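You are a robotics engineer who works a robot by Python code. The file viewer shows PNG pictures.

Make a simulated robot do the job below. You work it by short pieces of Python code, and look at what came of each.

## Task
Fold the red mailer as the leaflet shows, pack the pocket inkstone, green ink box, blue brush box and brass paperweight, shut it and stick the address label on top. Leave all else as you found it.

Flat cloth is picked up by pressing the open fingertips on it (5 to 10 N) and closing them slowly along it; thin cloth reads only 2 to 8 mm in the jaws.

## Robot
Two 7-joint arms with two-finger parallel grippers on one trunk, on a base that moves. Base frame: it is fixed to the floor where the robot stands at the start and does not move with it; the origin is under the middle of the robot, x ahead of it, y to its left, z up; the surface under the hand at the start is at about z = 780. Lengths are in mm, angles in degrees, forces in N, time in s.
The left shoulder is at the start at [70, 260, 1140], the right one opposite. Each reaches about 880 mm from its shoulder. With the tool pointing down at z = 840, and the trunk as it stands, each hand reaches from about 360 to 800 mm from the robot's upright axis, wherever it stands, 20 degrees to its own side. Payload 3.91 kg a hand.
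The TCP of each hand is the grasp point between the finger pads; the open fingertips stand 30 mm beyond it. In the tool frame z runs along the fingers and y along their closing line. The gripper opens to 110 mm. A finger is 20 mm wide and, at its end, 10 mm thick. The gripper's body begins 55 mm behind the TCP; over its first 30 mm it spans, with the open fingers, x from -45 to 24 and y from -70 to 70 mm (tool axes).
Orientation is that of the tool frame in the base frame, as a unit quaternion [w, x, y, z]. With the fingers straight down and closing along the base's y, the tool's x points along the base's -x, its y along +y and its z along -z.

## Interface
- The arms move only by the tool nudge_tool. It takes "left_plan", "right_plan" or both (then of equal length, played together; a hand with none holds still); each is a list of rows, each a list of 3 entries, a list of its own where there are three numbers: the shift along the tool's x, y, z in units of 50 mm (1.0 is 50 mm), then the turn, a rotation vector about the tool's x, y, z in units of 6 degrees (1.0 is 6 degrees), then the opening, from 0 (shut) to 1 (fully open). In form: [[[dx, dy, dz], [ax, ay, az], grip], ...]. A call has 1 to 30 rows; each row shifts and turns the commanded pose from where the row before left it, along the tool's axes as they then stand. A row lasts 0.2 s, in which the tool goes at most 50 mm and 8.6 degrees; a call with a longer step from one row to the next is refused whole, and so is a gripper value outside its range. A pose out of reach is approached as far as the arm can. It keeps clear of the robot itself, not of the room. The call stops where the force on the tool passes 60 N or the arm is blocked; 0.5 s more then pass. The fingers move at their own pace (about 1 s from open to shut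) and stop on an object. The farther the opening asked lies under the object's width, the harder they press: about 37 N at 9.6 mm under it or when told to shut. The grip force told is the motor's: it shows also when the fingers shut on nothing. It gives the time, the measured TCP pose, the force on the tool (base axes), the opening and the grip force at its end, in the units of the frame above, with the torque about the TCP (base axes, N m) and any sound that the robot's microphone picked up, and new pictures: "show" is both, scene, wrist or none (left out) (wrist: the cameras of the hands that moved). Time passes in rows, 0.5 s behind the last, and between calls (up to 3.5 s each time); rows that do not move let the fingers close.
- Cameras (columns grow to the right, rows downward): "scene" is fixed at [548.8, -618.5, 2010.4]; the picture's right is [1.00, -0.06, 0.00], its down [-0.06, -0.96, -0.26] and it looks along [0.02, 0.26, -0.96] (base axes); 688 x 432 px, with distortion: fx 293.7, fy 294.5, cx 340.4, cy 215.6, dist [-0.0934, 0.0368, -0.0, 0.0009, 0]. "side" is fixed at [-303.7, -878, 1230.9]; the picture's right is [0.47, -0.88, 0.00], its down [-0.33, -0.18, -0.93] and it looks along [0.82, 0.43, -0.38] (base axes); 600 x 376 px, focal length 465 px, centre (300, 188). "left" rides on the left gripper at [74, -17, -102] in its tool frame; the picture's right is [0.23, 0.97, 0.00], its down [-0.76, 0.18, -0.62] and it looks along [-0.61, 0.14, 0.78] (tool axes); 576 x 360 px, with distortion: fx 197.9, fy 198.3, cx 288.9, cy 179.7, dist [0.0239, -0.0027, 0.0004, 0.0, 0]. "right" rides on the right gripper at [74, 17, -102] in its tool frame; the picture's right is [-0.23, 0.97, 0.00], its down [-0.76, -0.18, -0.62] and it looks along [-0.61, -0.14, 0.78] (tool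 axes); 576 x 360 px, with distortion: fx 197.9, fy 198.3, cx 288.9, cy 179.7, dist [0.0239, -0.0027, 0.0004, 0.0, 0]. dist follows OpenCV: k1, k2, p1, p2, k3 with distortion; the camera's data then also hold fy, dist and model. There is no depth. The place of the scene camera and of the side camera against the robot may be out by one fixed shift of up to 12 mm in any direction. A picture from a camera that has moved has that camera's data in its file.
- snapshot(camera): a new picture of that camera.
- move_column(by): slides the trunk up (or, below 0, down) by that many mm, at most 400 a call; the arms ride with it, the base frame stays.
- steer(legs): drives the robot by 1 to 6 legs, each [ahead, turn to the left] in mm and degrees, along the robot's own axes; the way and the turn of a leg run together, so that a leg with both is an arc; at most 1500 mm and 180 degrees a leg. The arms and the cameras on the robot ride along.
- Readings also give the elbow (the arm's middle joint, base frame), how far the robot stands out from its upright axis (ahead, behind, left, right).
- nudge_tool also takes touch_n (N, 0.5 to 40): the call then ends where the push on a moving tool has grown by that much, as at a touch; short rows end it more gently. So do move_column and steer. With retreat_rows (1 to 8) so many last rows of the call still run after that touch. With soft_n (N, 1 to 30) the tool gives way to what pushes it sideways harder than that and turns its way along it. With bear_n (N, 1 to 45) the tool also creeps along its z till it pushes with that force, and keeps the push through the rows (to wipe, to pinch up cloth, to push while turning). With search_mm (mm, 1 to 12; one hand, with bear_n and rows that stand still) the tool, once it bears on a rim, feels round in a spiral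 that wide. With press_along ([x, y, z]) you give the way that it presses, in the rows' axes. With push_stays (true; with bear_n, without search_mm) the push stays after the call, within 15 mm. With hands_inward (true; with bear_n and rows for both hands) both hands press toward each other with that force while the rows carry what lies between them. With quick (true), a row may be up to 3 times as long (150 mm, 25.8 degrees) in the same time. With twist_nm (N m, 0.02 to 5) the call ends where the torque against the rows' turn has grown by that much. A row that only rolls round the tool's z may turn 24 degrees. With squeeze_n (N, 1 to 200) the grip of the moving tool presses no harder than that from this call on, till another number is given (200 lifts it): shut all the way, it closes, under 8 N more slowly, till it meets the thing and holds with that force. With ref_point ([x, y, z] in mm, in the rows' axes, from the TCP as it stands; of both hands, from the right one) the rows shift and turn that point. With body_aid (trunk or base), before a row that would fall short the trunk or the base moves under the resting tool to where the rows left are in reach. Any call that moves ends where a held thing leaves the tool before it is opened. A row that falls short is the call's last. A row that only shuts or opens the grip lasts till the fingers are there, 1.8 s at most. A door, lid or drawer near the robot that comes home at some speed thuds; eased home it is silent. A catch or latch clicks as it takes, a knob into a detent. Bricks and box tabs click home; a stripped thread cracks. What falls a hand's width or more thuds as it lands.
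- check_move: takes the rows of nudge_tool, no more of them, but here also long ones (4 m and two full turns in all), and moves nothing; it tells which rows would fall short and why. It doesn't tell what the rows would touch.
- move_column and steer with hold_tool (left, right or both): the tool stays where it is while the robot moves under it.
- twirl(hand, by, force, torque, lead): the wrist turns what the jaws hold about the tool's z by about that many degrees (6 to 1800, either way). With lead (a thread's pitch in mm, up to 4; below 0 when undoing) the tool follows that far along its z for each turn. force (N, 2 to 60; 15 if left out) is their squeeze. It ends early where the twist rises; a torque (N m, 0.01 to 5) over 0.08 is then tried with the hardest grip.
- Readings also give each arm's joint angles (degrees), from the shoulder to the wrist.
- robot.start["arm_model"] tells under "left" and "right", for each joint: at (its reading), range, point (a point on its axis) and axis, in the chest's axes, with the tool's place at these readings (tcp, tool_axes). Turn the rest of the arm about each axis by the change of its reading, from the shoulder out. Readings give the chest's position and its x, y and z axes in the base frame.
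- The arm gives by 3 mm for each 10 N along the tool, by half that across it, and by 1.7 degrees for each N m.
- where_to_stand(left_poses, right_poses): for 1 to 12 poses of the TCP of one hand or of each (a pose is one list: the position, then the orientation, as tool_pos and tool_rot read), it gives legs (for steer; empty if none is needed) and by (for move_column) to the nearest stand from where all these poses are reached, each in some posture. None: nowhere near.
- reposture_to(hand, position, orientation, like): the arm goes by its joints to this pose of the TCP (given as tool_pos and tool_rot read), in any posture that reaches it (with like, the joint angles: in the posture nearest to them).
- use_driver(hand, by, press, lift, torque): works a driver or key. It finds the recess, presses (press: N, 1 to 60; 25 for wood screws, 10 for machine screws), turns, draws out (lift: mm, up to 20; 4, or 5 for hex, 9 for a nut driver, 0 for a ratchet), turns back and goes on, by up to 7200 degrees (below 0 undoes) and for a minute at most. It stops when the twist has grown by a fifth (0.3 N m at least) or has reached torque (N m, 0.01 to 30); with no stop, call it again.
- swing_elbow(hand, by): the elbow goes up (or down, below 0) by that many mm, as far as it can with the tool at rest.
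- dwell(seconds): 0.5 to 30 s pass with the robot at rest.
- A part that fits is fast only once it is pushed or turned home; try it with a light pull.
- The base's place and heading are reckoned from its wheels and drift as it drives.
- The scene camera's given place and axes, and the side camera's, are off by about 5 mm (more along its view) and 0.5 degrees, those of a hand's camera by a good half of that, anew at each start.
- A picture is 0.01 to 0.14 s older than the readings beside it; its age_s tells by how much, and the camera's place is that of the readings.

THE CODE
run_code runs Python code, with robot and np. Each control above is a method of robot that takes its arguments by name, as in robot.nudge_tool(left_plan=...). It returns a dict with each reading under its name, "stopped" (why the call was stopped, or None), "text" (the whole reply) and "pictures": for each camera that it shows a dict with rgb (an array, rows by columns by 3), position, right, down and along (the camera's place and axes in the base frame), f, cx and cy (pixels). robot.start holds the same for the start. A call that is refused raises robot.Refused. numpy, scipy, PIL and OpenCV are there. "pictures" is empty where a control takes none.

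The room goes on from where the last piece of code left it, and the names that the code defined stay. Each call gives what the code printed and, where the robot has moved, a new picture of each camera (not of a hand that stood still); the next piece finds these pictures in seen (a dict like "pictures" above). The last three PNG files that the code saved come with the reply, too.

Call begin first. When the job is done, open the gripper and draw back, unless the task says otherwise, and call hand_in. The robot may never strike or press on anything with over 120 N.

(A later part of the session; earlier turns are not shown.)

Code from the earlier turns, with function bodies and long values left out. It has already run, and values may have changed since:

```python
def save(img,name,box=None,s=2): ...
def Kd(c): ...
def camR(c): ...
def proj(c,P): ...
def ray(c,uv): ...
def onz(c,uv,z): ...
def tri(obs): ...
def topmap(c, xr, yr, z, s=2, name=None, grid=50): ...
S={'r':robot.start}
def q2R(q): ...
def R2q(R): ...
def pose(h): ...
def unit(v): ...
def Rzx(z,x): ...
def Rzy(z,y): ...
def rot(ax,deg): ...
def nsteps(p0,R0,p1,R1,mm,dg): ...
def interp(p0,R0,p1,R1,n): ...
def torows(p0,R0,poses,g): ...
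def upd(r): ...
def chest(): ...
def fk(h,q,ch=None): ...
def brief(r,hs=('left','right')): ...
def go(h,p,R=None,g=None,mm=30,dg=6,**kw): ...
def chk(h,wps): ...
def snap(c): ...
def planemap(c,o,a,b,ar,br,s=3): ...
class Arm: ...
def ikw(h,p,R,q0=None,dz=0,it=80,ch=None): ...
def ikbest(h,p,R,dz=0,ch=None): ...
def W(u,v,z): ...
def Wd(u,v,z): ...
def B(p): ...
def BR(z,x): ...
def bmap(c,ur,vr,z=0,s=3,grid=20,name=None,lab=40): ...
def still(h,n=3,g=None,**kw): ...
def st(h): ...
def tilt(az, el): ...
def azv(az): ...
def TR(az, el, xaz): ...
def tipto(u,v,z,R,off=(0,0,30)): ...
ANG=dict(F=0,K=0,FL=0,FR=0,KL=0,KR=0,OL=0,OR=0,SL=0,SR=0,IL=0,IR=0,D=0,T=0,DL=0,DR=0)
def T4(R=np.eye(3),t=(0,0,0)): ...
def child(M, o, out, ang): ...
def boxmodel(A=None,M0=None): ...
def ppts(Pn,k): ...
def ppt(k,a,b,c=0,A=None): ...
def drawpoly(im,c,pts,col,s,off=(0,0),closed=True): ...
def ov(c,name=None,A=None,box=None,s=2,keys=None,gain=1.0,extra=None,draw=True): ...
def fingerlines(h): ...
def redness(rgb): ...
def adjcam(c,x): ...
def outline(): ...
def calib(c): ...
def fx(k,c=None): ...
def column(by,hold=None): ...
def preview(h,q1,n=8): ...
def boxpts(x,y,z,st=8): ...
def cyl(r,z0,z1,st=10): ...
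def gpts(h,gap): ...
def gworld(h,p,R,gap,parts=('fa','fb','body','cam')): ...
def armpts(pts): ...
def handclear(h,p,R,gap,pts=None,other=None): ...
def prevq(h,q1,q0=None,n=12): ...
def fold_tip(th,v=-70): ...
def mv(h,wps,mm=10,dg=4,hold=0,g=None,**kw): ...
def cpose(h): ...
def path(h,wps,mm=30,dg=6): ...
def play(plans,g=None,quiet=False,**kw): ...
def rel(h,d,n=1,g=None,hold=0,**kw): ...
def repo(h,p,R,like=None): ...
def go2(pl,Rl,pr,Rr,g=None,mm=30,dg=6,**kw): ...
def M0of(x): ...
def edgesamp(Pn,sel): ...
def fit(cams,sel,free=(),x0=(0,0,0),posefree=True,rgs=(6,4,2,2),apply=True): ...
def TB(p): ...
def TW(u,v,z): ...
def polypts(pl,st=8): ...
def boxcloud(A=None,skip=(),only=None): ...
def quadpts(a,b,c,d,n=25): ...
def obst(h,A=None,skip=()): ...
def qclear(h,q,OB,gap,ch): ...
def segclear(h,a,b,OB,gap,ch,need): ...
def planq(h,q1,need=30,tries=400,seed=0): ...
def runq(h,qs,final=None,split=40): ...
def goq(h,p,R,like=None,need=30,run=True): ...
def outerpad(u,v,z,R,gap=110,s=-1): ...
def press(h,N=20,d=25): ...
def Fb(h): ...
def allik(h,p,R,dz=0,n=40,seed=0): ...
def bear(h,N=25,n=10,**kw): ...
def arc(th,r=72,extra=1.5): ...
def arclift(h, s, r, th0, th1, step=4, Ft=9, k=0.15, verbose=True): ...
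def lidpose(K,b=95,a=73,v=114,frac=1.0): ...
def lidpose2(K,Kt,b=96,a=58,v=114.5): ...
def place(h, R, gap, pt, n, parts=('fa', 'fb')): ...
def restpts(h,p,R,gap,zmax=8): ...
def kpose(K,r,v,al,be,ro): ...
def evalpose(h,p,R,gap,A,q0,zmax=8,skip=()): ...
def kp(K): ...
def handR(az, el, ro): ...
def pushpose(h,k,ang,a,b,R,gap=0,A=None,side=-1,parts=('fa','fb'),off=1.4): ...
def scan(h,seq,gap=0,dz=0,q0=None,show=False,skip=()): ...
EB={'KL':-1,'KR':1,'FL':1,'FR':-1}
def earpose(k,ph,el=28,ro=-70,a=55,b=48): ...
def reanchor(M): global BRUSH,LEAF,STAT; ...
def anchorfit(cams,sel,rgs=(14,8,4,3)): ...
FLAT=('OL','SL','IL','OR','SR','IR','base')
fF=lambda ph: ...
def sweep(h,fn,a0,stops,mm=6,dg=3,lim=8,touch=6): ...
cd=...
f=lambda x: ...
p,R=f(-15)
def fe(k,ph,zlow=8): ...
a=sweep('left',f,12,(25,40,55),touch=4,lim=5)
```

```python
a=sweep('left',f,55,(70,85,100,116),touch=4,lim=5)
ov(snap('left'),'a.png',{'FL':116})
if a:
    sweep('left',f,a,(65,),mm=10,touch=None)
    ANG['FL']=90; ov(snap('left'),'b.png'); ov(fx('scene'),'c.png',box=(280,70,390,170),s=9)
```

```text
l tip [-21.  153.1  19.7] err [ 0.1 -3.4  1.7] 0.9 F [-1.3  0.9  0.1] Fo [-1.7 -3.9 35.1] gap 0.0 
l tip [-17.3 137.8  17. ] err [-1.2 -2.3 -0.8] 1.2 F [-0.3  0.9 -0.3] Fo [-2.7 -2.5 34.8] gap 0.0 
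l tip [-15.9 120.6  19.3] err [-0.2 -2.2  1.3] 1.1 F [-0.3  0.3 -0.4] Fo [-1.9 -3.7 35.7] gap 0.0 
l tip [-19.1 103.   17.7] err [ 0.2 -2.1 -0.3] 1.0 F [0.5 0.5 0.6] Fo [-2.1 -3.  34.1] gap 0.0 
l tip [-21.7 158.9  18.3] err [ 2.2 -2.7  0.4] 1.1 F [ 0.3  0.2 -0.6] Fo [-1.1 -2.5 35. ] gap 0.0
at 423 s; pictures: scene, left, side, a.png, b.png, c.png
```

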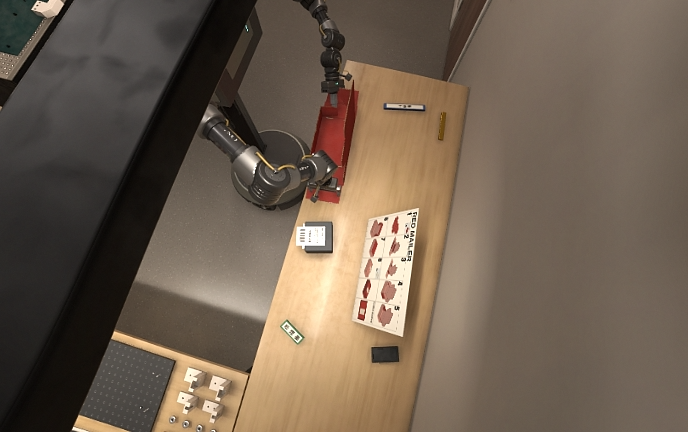

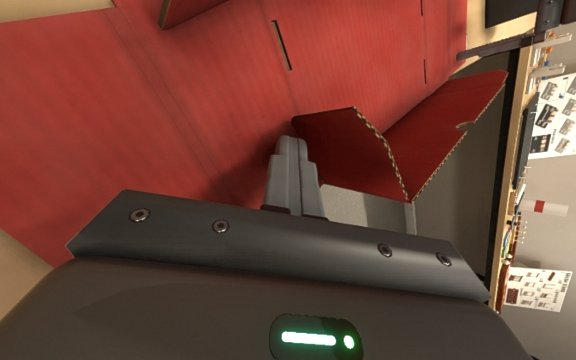

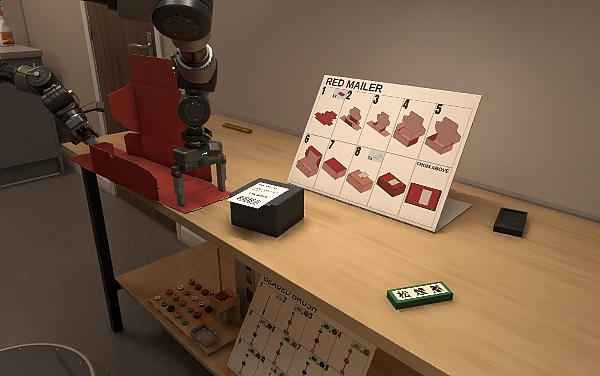

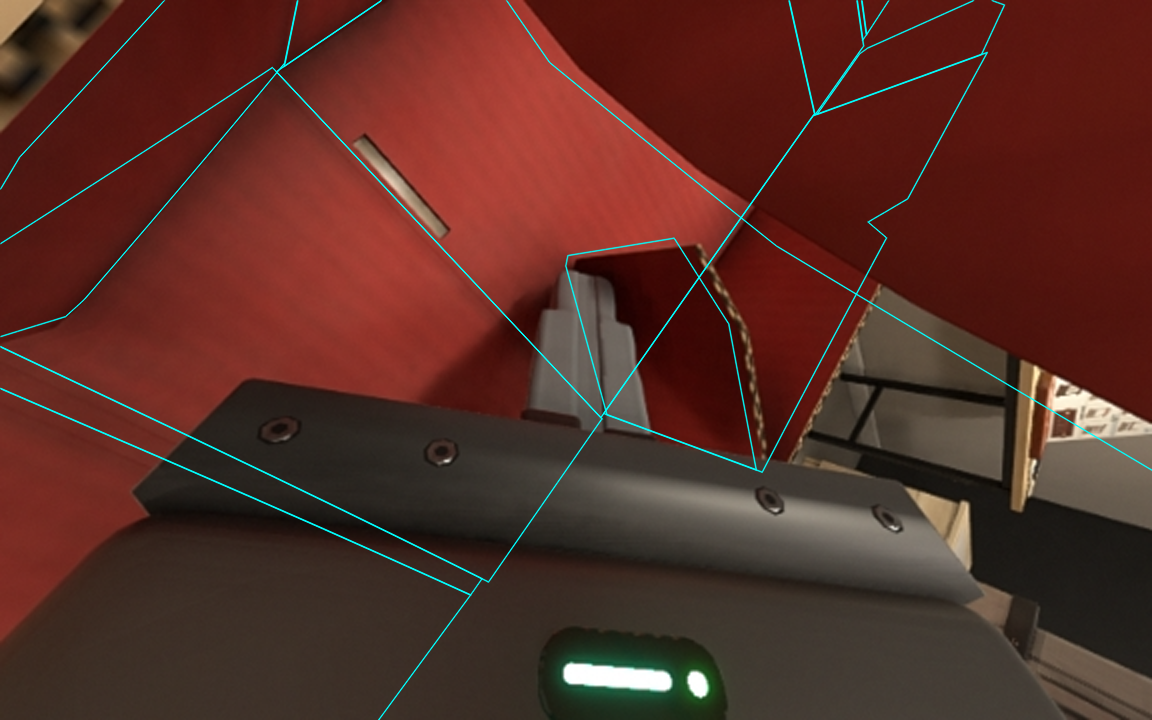

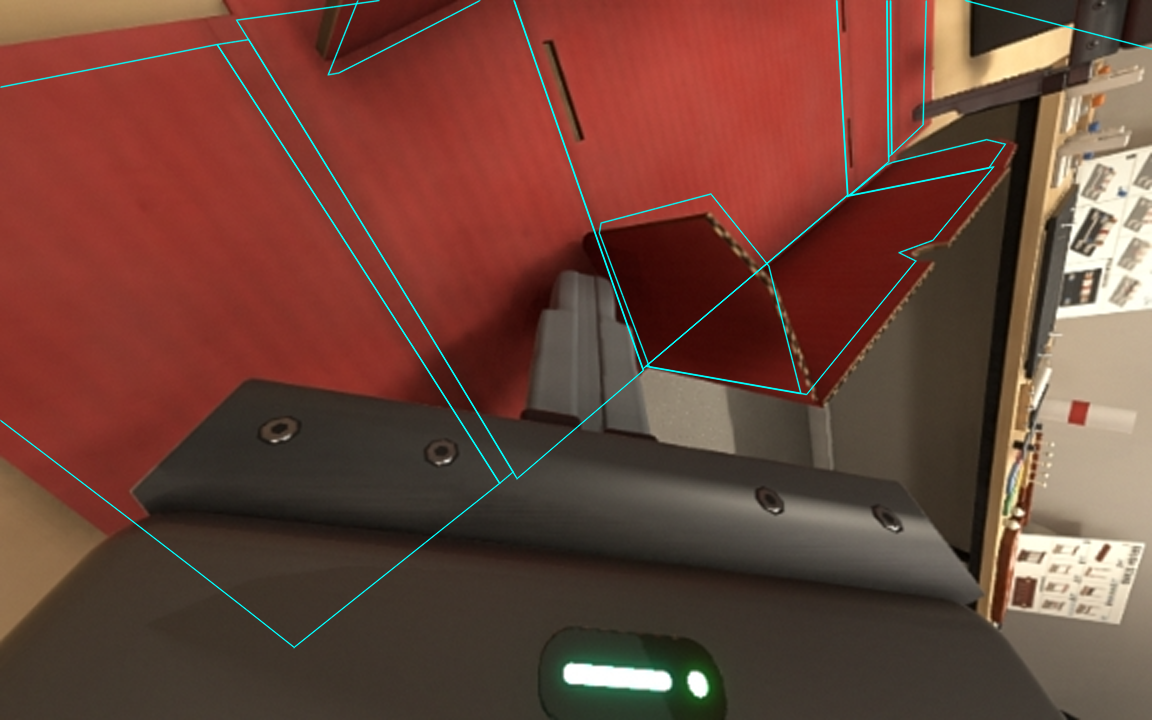

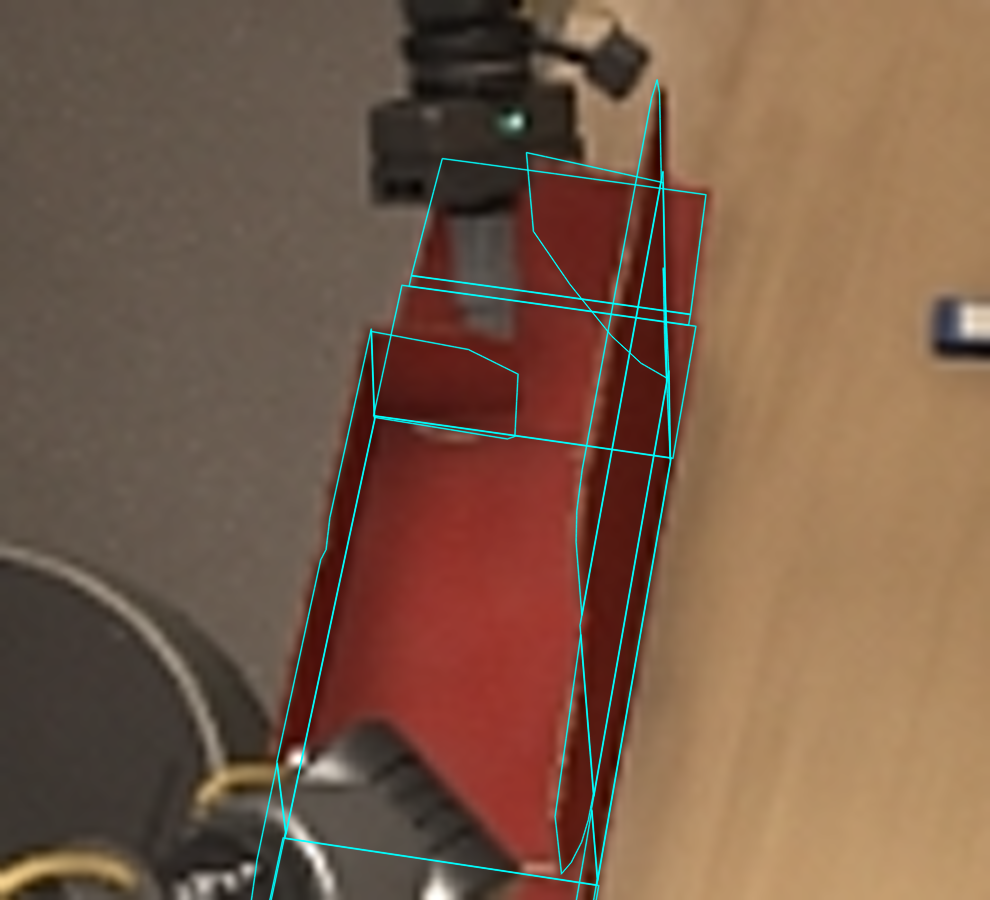

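```python
cl=snap('left')
print(np.round(B(onz(cl,[(292.3,121.5)],780+7)),1),'crease pts',np.round(B(onz(cl,[(274.5,21),(290,70)],782.8)),1))
def fe(k,ph,zlow=8):
    h='left' if k[1]=='L' else 'right'; s=1 if k[1]=='L' else -1
    az=np.interp(ph,[0,90,130],[50,92,112]) if k[0]=='K' else np.interp(ph,[0,65,130],[128,106,110])
    el=np.interp(ph,[70,130],[45,40])
    p,R=pushpose(h,k,ph,np.interp(ph,[60,110],[66,60]),EB[k]*20,handR(s*az,el,-45*s),A={'F':91,'K':91})
    z=B(gworld(h,p,R,0,('fa','fb')))[:,2].min(); return p+[0,0,zlow-z],R
ANG['FL']=84
print(scan('left',[(fe('FL',ph),{'FL':max(ph,84)}) for ph in (65,90,110,128)],skip=FLAT,show=True,q0=S['r']['left_joint angles']))
ANG['FL']=93
print(scan('left',[(fe('KL',ph),{'KL':max(ph,11)}) for ph in (-5,11,60,90,110,128)],skip=FLAT,show=True))
```

```text
[[ -7.6 137.    7. ]] crease pts [[ 61.5 117.7   2.8]
 [ 28.3 118.3   2.8]]
{'FL': 84} [-30. 182.  39.] [ 32.  45. -70. 107. -31. -17. -89.] [  0.  37.  37.  35. 362.]
{'FL': 90} [-27. 154.  39.] [ 33.  42. -73. 106. -27. -19. -89.] [  0.  38.  15.  32. 335.]
{'FL': 110} [-20. 131.  39.] [ 34.  39. -75. 104. -24. -20. -88.] [  0.  40.  12.  30. 312.]
{'FL': 128} [-26. 114.  38.] [ 33.  37. -75. 105. -21. -22. -89.] [  0.  39.   7.  27. 295.]
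{'err': 0, 'marg': 37, 'clear': 7, 'zmin': 27, 'other': 295, 'q0': [30, 44, -66, 106, -35, -17, -91]}
{'KL': 11} [111. 196.  39.] [  71.    9. -133.   33.  -35.   68. -121.] [  0.  14.  31.  35. 388.]
{'KL': 11} [ 92. 198.  39.] [  71.   17. -120.   46.  -43.   53. -123.] [  0.  27.  12.  35. 386.]
{'KL': 60} [ 30. 188.  39.] [  59.   37.  -96.   83.  -37.   17. -101.] [  0.  47.  16.  35. 368.]
{'KL': 90} [ 16. 156.  39.] [ 51.  39. -89.  92. -30.   2. -91.] [  0.  52.  17.  32. 335.]
{'KL': 110} [ 16. 135.  39.] [ 46.  38. -85.  96. -24.  -8. -87.] [  0.  48.   7.  30. 315.]
{'KL': 128} [ 19. 116.  38.] [ 41.  36. -82.  98. -19. -17. -84.] [  0.  46.   1.  27. 298.]
{'err': 0, 'marg': 14, 'clear': 1, 'zmin': 27, 'other': 298, 'q0': [71, 9, -133, 33, -35, 68, -121]}
at 423 s; pictures: none, as the robot has not moved
```

```python
mv('left',[f(65)],mm=5)
a=sweep('left',f,65,(100,116,129),touch=4,lim=5,mm=8)
ov(snap('left'),'a.png',{'FL':129})
sweep('left',f,a or 116,(65,),mm=10,touch=None)
ANG['FL']=93; ov(snap('left'),'b.png')
for az1,el1,ro1 in [(98,40,-45),(98,35,-70),(95,38,-90),(100,35,-45)]:
    def g_(ph):
        az=np.interp(ph,[0,90,130],[50,90,az1]); el=np.interp(ph,[70,130],[45,el1]); ro=np.interp(ph,[70,130],[-45,ro1])
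        p,R=pushpose('left','KL',ph,np.interp(ph,[60,110],[66,58]),-20,handR(az,el,ro),A={'K':91})
        return p+[0,0,8-B(gworld('left',p,R,0,('fa','fb')))[:,2].min()],R
    print(az1,el1,ro1,scan('left',[(g_(ph),{'KL':ph}) for ph in (90,110,120,130)],skip=FLAT))
```

```text
l tip [-23.9 158.7  19.3] err [ 0.5 -2.6  1.4] 1.1 F [ 0.1 -0.1  0.2] Fo [-1.8 -4.2 34.9] gap 0.0 
l tip [-20.5 119.6  18.3] err [-0.2 -2.9  0.1] 1.5 F [-0.5  0.6 -0.5] Fo [-1.8 -3.5 34.7] gap 0.0 
l tip [-13.8 103.9  18. ] err [-1.1  1.1 -0.5] 1.3 F [-0.1  1.   0.3] Fo [-1.6 -4.9 34.2] gap 0.0 
l tip [-18.4  89.3  18.1] err [ 1.  -1.8 -0.5] 1.5 F [-0.6  1.4  0.6] Fo [-2.1 -4.  34.7] gap 0.0 
l tip [-23.3 158.2  17.4] err [ 1.1 -3.1 -0.5] 1.0 F [-0.   0.9 -0.1] Fo [-1.3 -2.8 34.5] gap 0.0 
98 40 -45 {'err': 0, 'marg': 53, 'clear': 7, 'zmin': 27, 'other': 293, 'q0': [53, 38, -91, 91, -30, 4, -92]}
98 35 -70 {'err': 0, 'marg': 53, 'clear': 1, 'zmin': 13, 'other': 298, 'q0': [51, 39, -89, 91, -30, 5, -85]}
95 38 -90 {'err': 0, 'marg': 53, 'clear': 1, 'zmin': 19, 'other': 298, 'q0': [51, 39, -88, 91, -31, 4, -78]}
100 35 -45 {'err': 0, 'marg': 53, 'clear': 6, 'zmin': 19, 'other': 293, 'q0': [52, 39, -91, 90, -29, 6, -93]}
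at 431 s; pictures: scene, side, a.png, b.png
```

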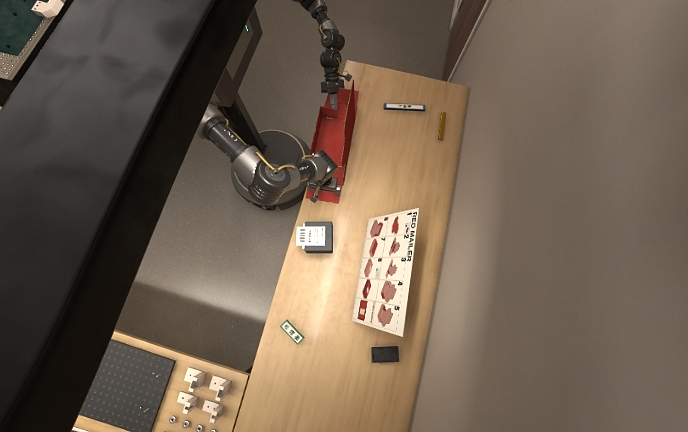

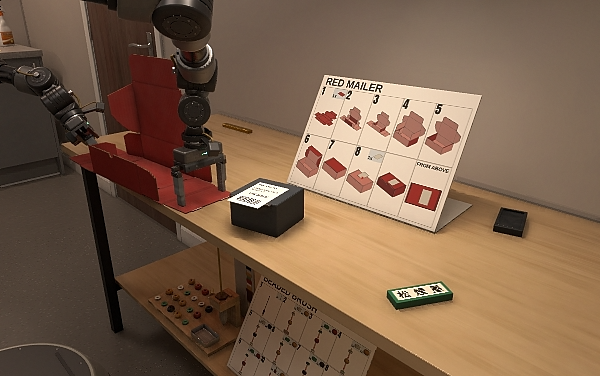

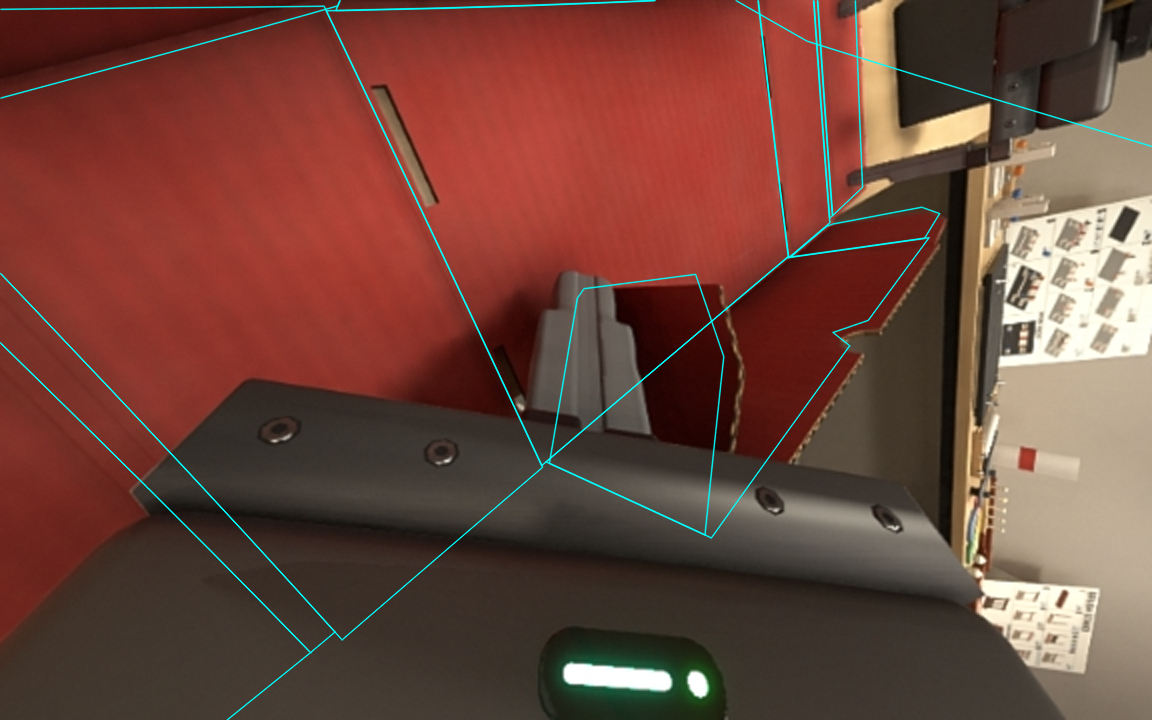

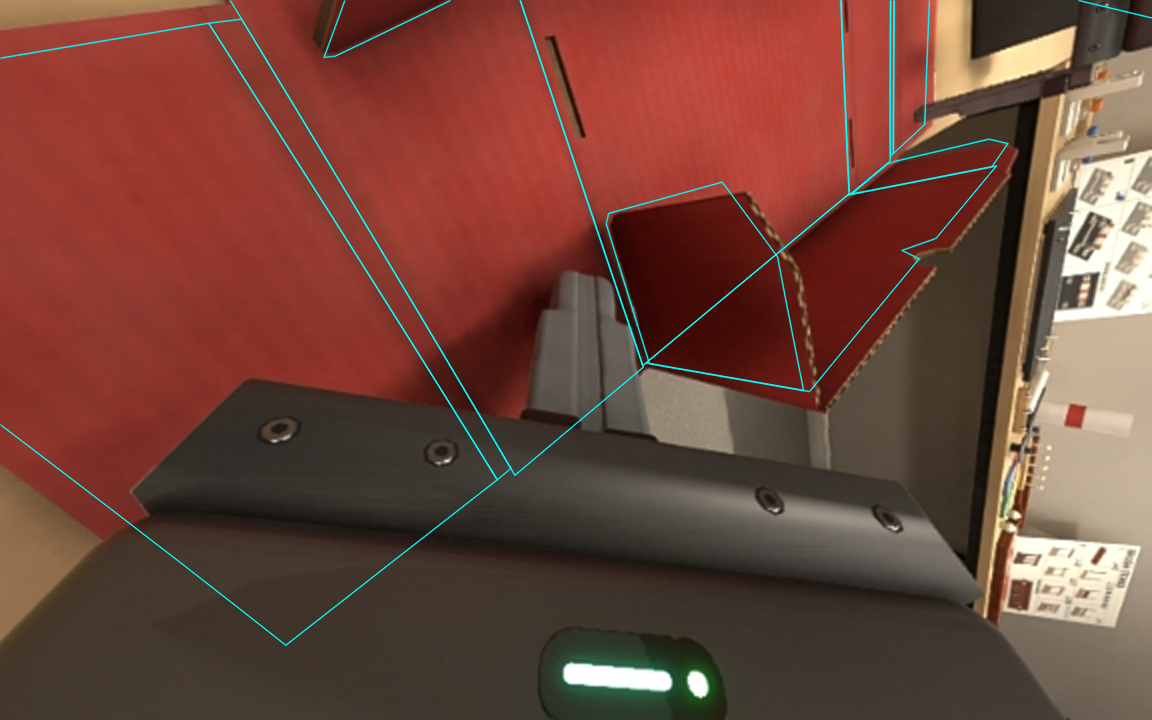

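```python
def fe(k,ph,zlow=8):
    h='left' if k[1]=='L' else 'right'; s=1 if k[1]=='L' else -1
    az=np.interp(ph,[0,90,130],[50,90,98]) if k[0]=='K' else np.interp(ph,[0,65,130],[128,106,100 if s<0 else 110])
    el=np.interp(ph,[70,130],[45,40])
    p,R=pushpose(h,k,ph,np.interp(ph,[60,110],[66,59]),EB[k]*20,handR(s*az,el,-45*s),A={'F':90,'K':91})
    z=B(gworld(h,p,R,0,('fa','fb')))[:,2].min(); return p+[0,0,zlow-z],R
ANG['F']=89
f=lambda x: fe('KL',x)
p,R=f(-8); Rm=handR(85,45,-45)
mv('left',[(tipto(-10,215,30,Rm),Rm),(tipto(70,235,35,Rm),Rm),(p+Wd(8,35,15),R),(p,R)],mm=15,hold=2,touch_n=5)
a=sweep('left',f,-8,(15,30,45,60),touch=4,lim=5)
ov(snap('left'),'a.png',{'KL':60});
```

```text
l tip [101.6 173.4  16.9] err [ 0.8 -6.1 -0.9] 1.3 F [ 0.9  0.7 -0.5] Fo [-1.5 -4.2 35.3] gap 0.0 
l tip [ 76.9 177.2  16.4] err [ 2.  -4.3 -1.5] 1.2 F [0.9 0.5 1.7] Fo [-1.6 -3.1 34.6] gap 0.0 
l tip [ 56.9 182.1  17.6] err [ 1.5 -2.  -0.3] 1.0 F [ 0.7 -0.5 -0.6] Fo [-1.6 -3.3 35. ] gap 0.0 
STOP stopped in row 2 (left hand): the force on the tool changed by as much as was asked; the commanded pose now li
l tip [ 55.6 182.6  19.5] err [19.9  2.2  1.5] 6.5 F [ 0.6  0.9 -1. ] Fo [-1.6 -4.  35.9] gap 0.0 
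halt at 45
at 447 s; pictures: scene, left, side, a.png
```

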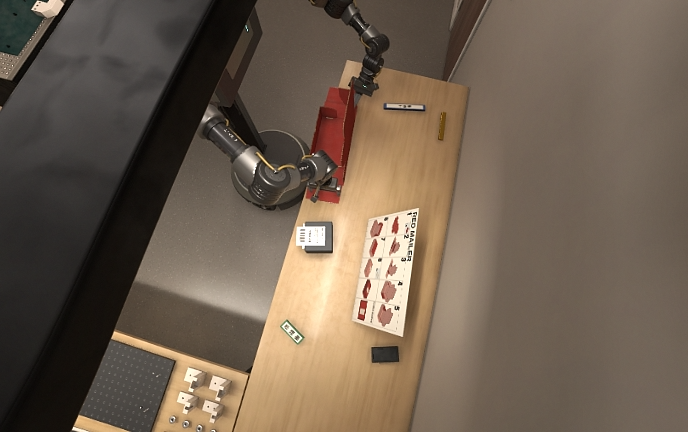

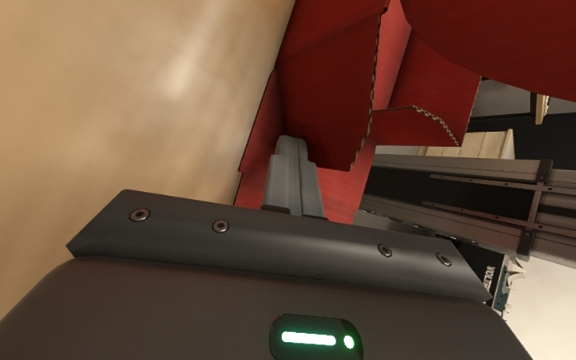

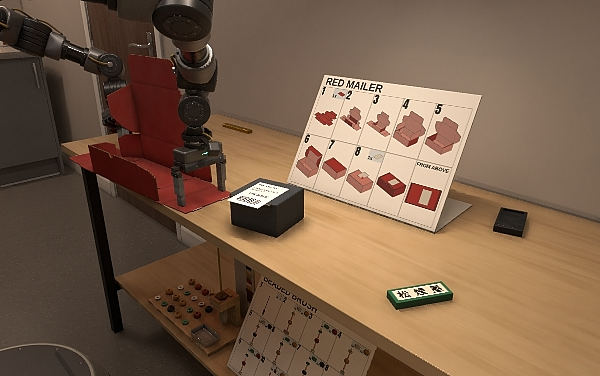

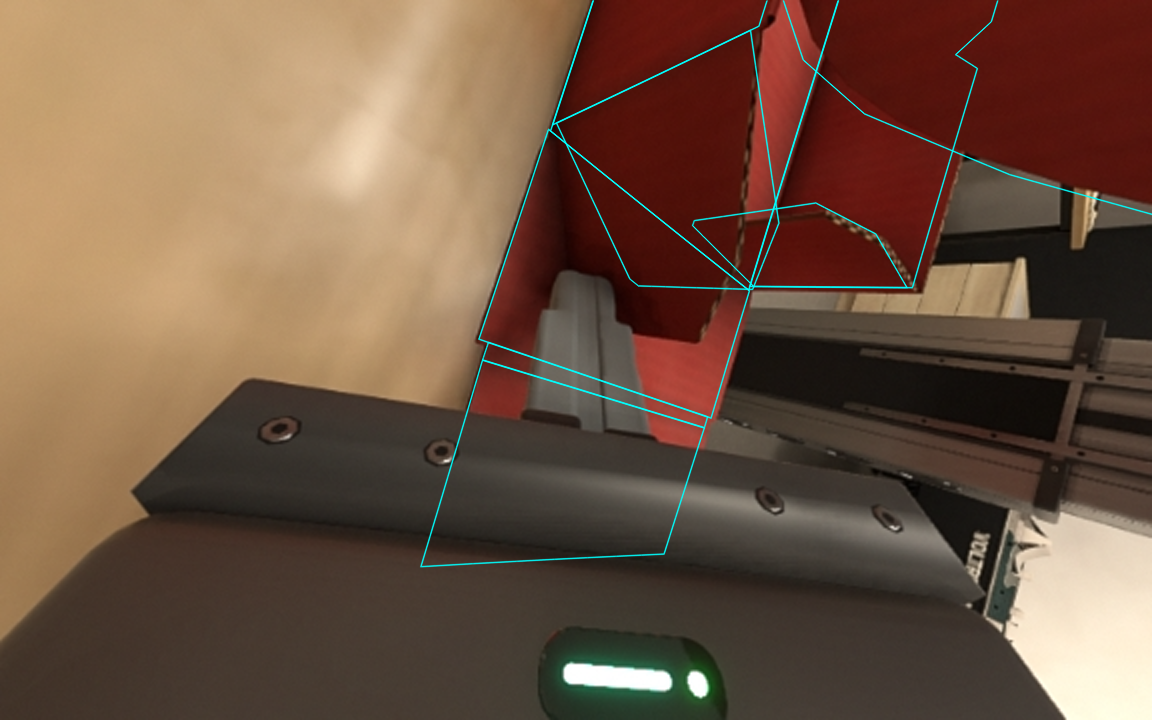

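```python
mv('left',[f(31)],mm=4,hold=3)
a=sweep('left',f,31,(40,50,62),touch=6,lim=5,mm=4)
ov(snap('left'),'a.png',{'KL':62}); ov(fx('side'),'b.png',{'KL':62},box=(30,20,330,240),s=4);
```

```text
l tip [ 55.4 183.4  16.5] err [ 0.8 -0.6 -1.5] 0.5 F [0.2 0.  1. ] Fo [-1.4 -2.2 34.9] gap 0.0 
STOP stopped in row 5 (left hand): the force on the tool changed by as much as was asked; the commanded pose now li
l tip [ 47.5 182.1  16.5] err [ 4.5 -0.4 -1.4] 0.9 F [0.1 1.7 0. ] Fo [-2.8 -3.1 33.2] gap 0.0 
halt at 40
at 449 s; pictures: scene, left, side, a.png, b.png
```

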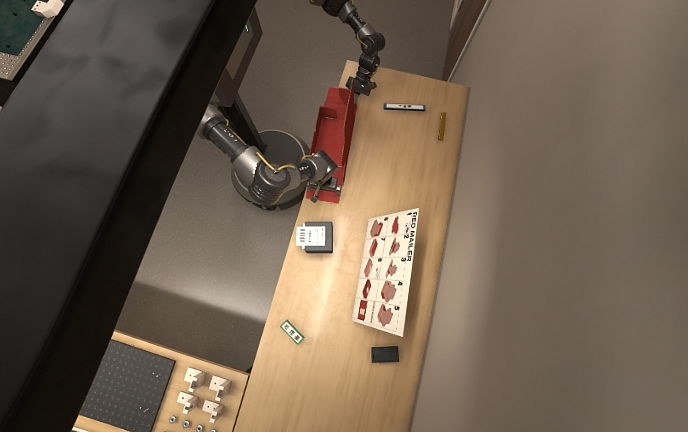

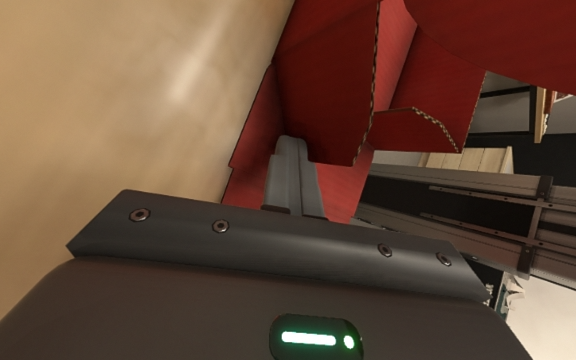

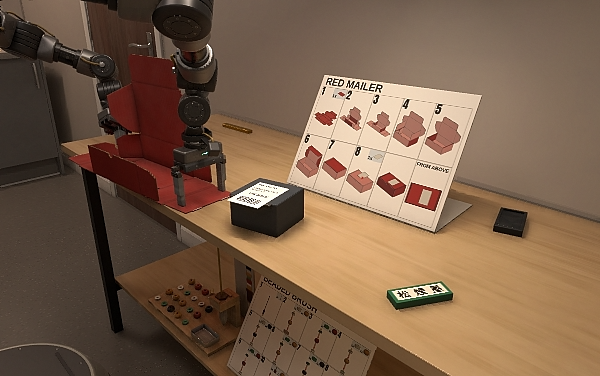

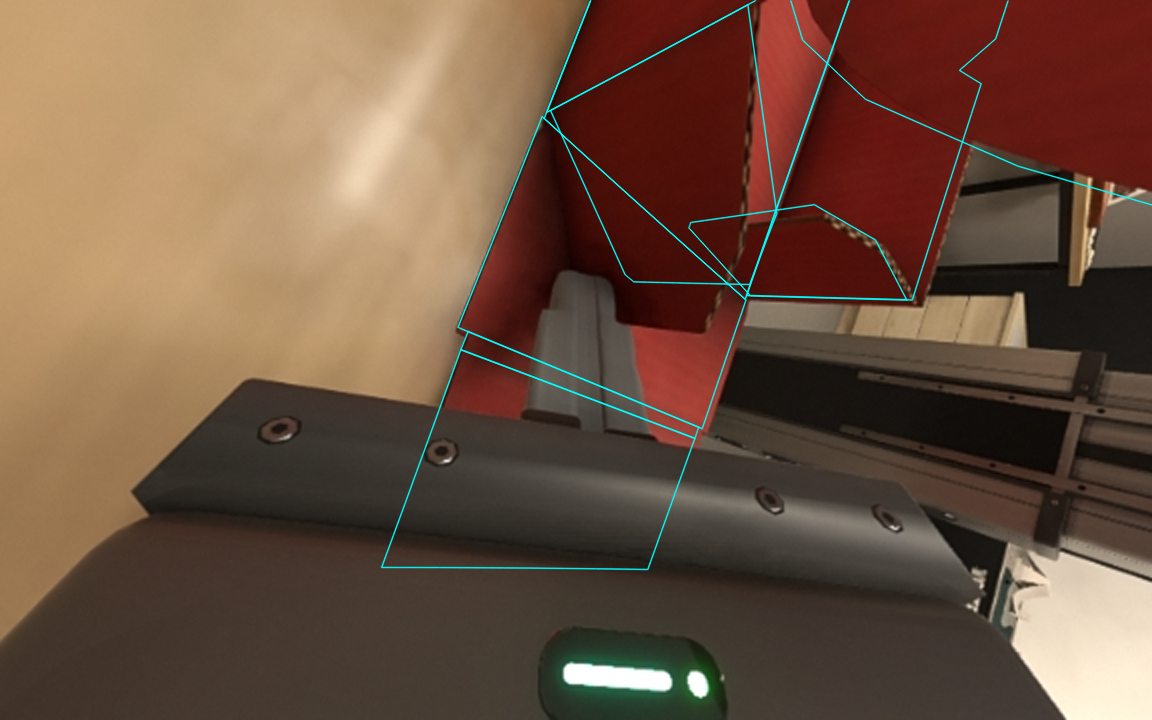

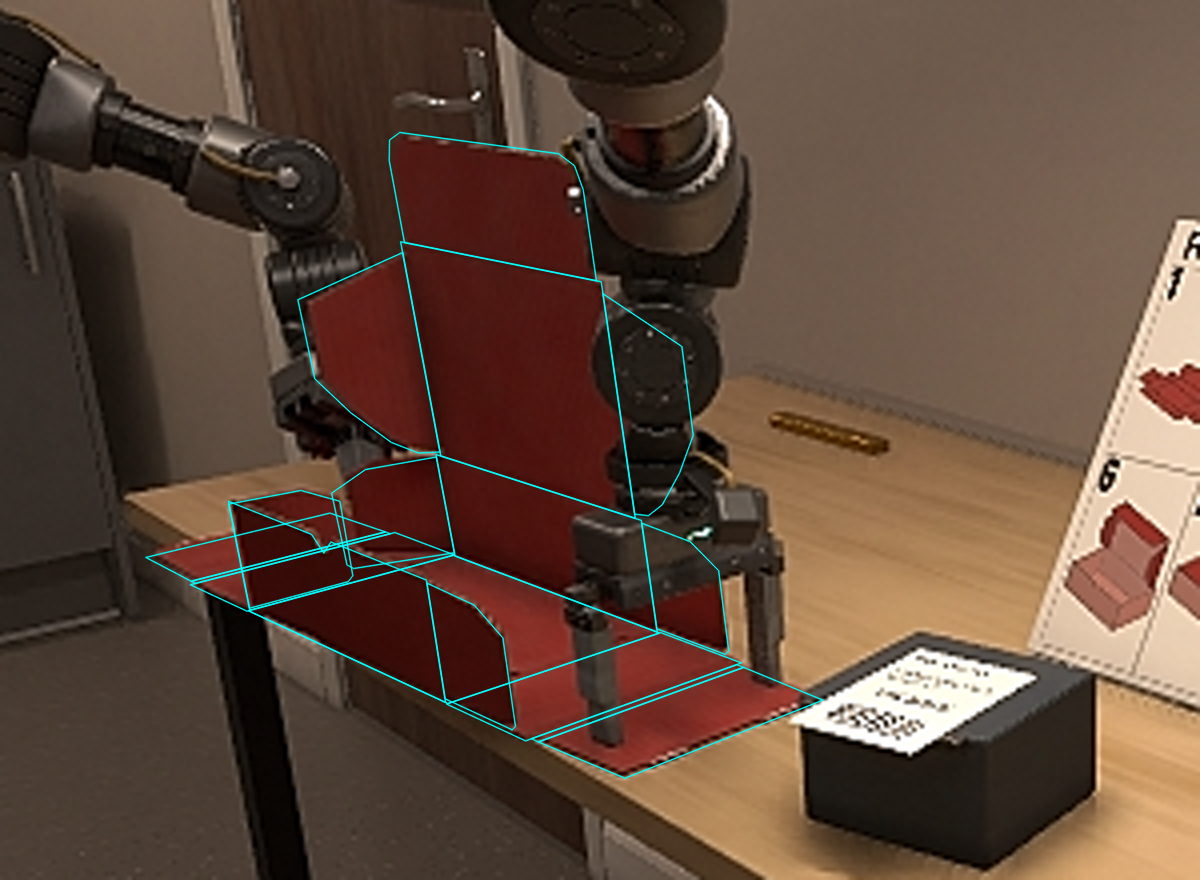

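```python
f=lambda x: fe('KL',x,11)
for ph in (35,38,41,44,48,52):
    mv('left',[f(ph)],mm=4,hold=3)
    if np.linalg.norm(Fb('left'))>7: break
ov(snap('left'),'a.png',{'KL':ph},gain=1.6);
```

```text
l tip [ 49.7 183.   21.6] err [ 0.5 -0.8  0.5] 0.3 F [ 0.2  0.5 -0.7] Fo [-2.6 -4.5 36.1] gap 0.0 
l tip [ 45.7 182.9  22.8] err [ 0.2 -0.3  1.8] 0.3 F [ 1.   0.7 -0.1] Fo [-2.3 -4.6 35.9] gap 0.0 
l tip [ 40.4 180.4  21.7] err [-1.6 -1.6  0.8] 0.4 F [ 1.3 -0.1 -0.4] Fo [-2.4 -5.5 36.4] gap 0.0 
l tip [ 40.  177.6  21.7] err [ 1.2 -2.5  0.7] 0.4 F [-0.   1.3  0.9] Fo [-1.9 -4.8 34.3] gap 0.0 
l tip [ 34.3 174.9  21.7] err [-0.8 -2.4  0.7] 0.3 F [ 1.   0.4 -0.3] Fo [-2.4 -4.4 34.9] gap 0.0 
l tip [ 32.  171.9  22.3] err [ 0.5 -2.4  1.4] 0.4 F [0.8 0.2 0.2] Fo [-2.4 -3.9 35.8] gap 0.0
at 456 s; pictures: scene, left, side, a.png
```

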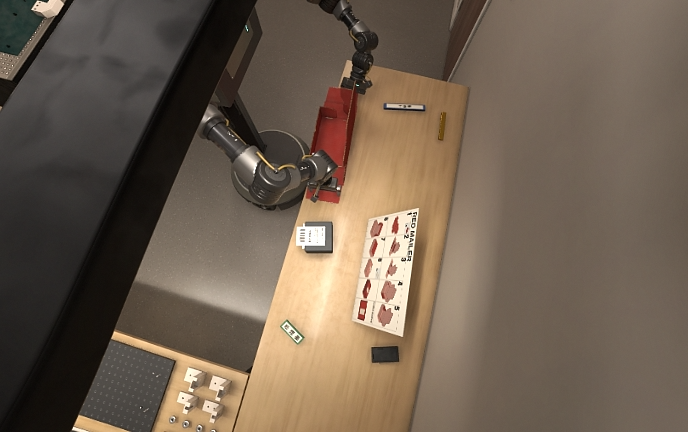

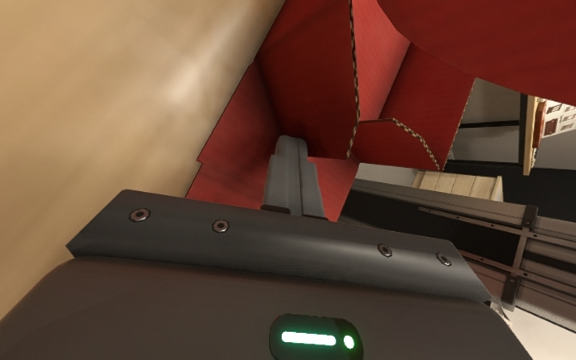

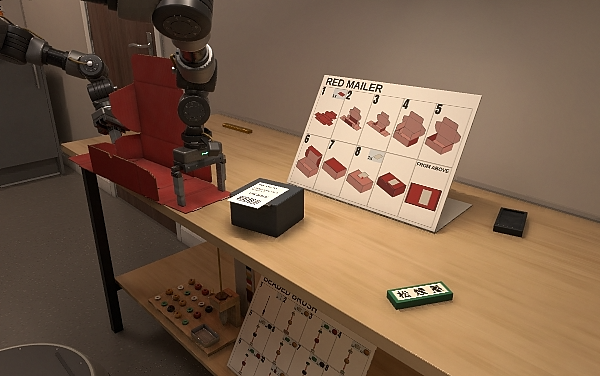

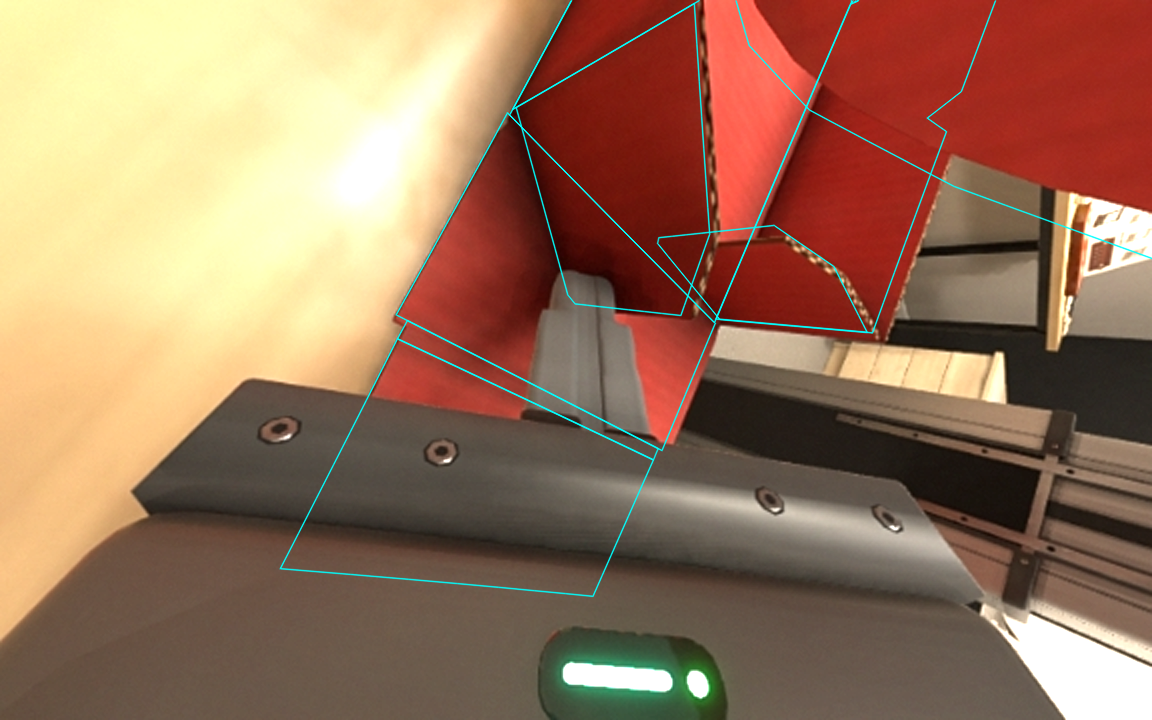

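```python
a=sweep('left',f,52,(60,70,80,90,100,110,120,128),touch=None,lim=6,mm=4)
ov(snap('left'),'a.png',{'KL':a or 90},gain=1.4)
if a:
    sweep('left',f,a,(70,),mm=10,touch=None)
    p,R=f(70); mv('left',[(p+Wd(-15,40,25),R)],mm=15,hold=2)
    ANG['KL']=93; ov(snap('left'),'b.png',gain=1.4); ov(fx('side'),'c.png',box=(30,20,330,240),s=4)
```

```text
l tip [ 25.3 164.4  22. ] err [ 0.  -2.5  0.9] 0.5 F [-0.   0.6  1.4] Fo [-3.  -4.3 35.2] gap 0.0 
l tip [ 20.4 155.3  21.3] err [-0.5 -1.   0.3] 0.2 F [ 0.2  0.5 -0.4] Fo [-1.7 -4.4 35.3] gap 0.0 
l tip [ 17.4 143.4  19.9] err [-0.8 -1.8 -1.2] 0.4 F [ 0.5  0.3 -0.6] Fo [-2.8 -4.6 34.5] gap 0.0 
l tip [ 17.7 130.9  21.7] err [ 0.2 -3.2  0.4] 0.4 F [ 0.7  1.  -0.5] Fo [-2.4 -4.7 35.2] gap 0.0 
l tip [ 19.3 122.5  19.8] err [ 0.2 -1.  -1.5] 0.4 F [-0.5  0.5 -0.5] Fo [-2.9 -3.6 33.4] gap 0.0 
l tip [ 21.7 111.3  22.1] err [-0.  -1.9  0.6] 0.6 F [-0.7  0.5 -0.4] Fo [-2.1 -3.3 34.4] gap 0.0 
l tip [ 23.5 100.3  21. ] err [-0.3 -2.  -0.6] 0.5 F [-1.3  0.8 -0.9] Fo [-1.4 -3.4 34.3] gap 0.0 
l tip [25.7 90.1 22. ] err [-0.  -2.8  0.3] 0.4 F [-0.4  0.6  0.2] Fo [-2.  -4.3 34.7] gap 0.0 
l tip [ 20.1 153.4  23.5] err [-0.8 -2.9  2.5] 0.2 F [-1.  -0.4 -1. ] Fo [-2.9 -4.5 36. ] gap 0.0 
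l tip [  6.4 195.8  48.8] err [ 0.4 -0.4  2.8] 0.3 F [-0.1 -0.4  0.2] Fo [-2.2 -4.2 34.5] gap 0.0
at 471 s; pictures: scene, left, side, a.png, b.png, c.png
```

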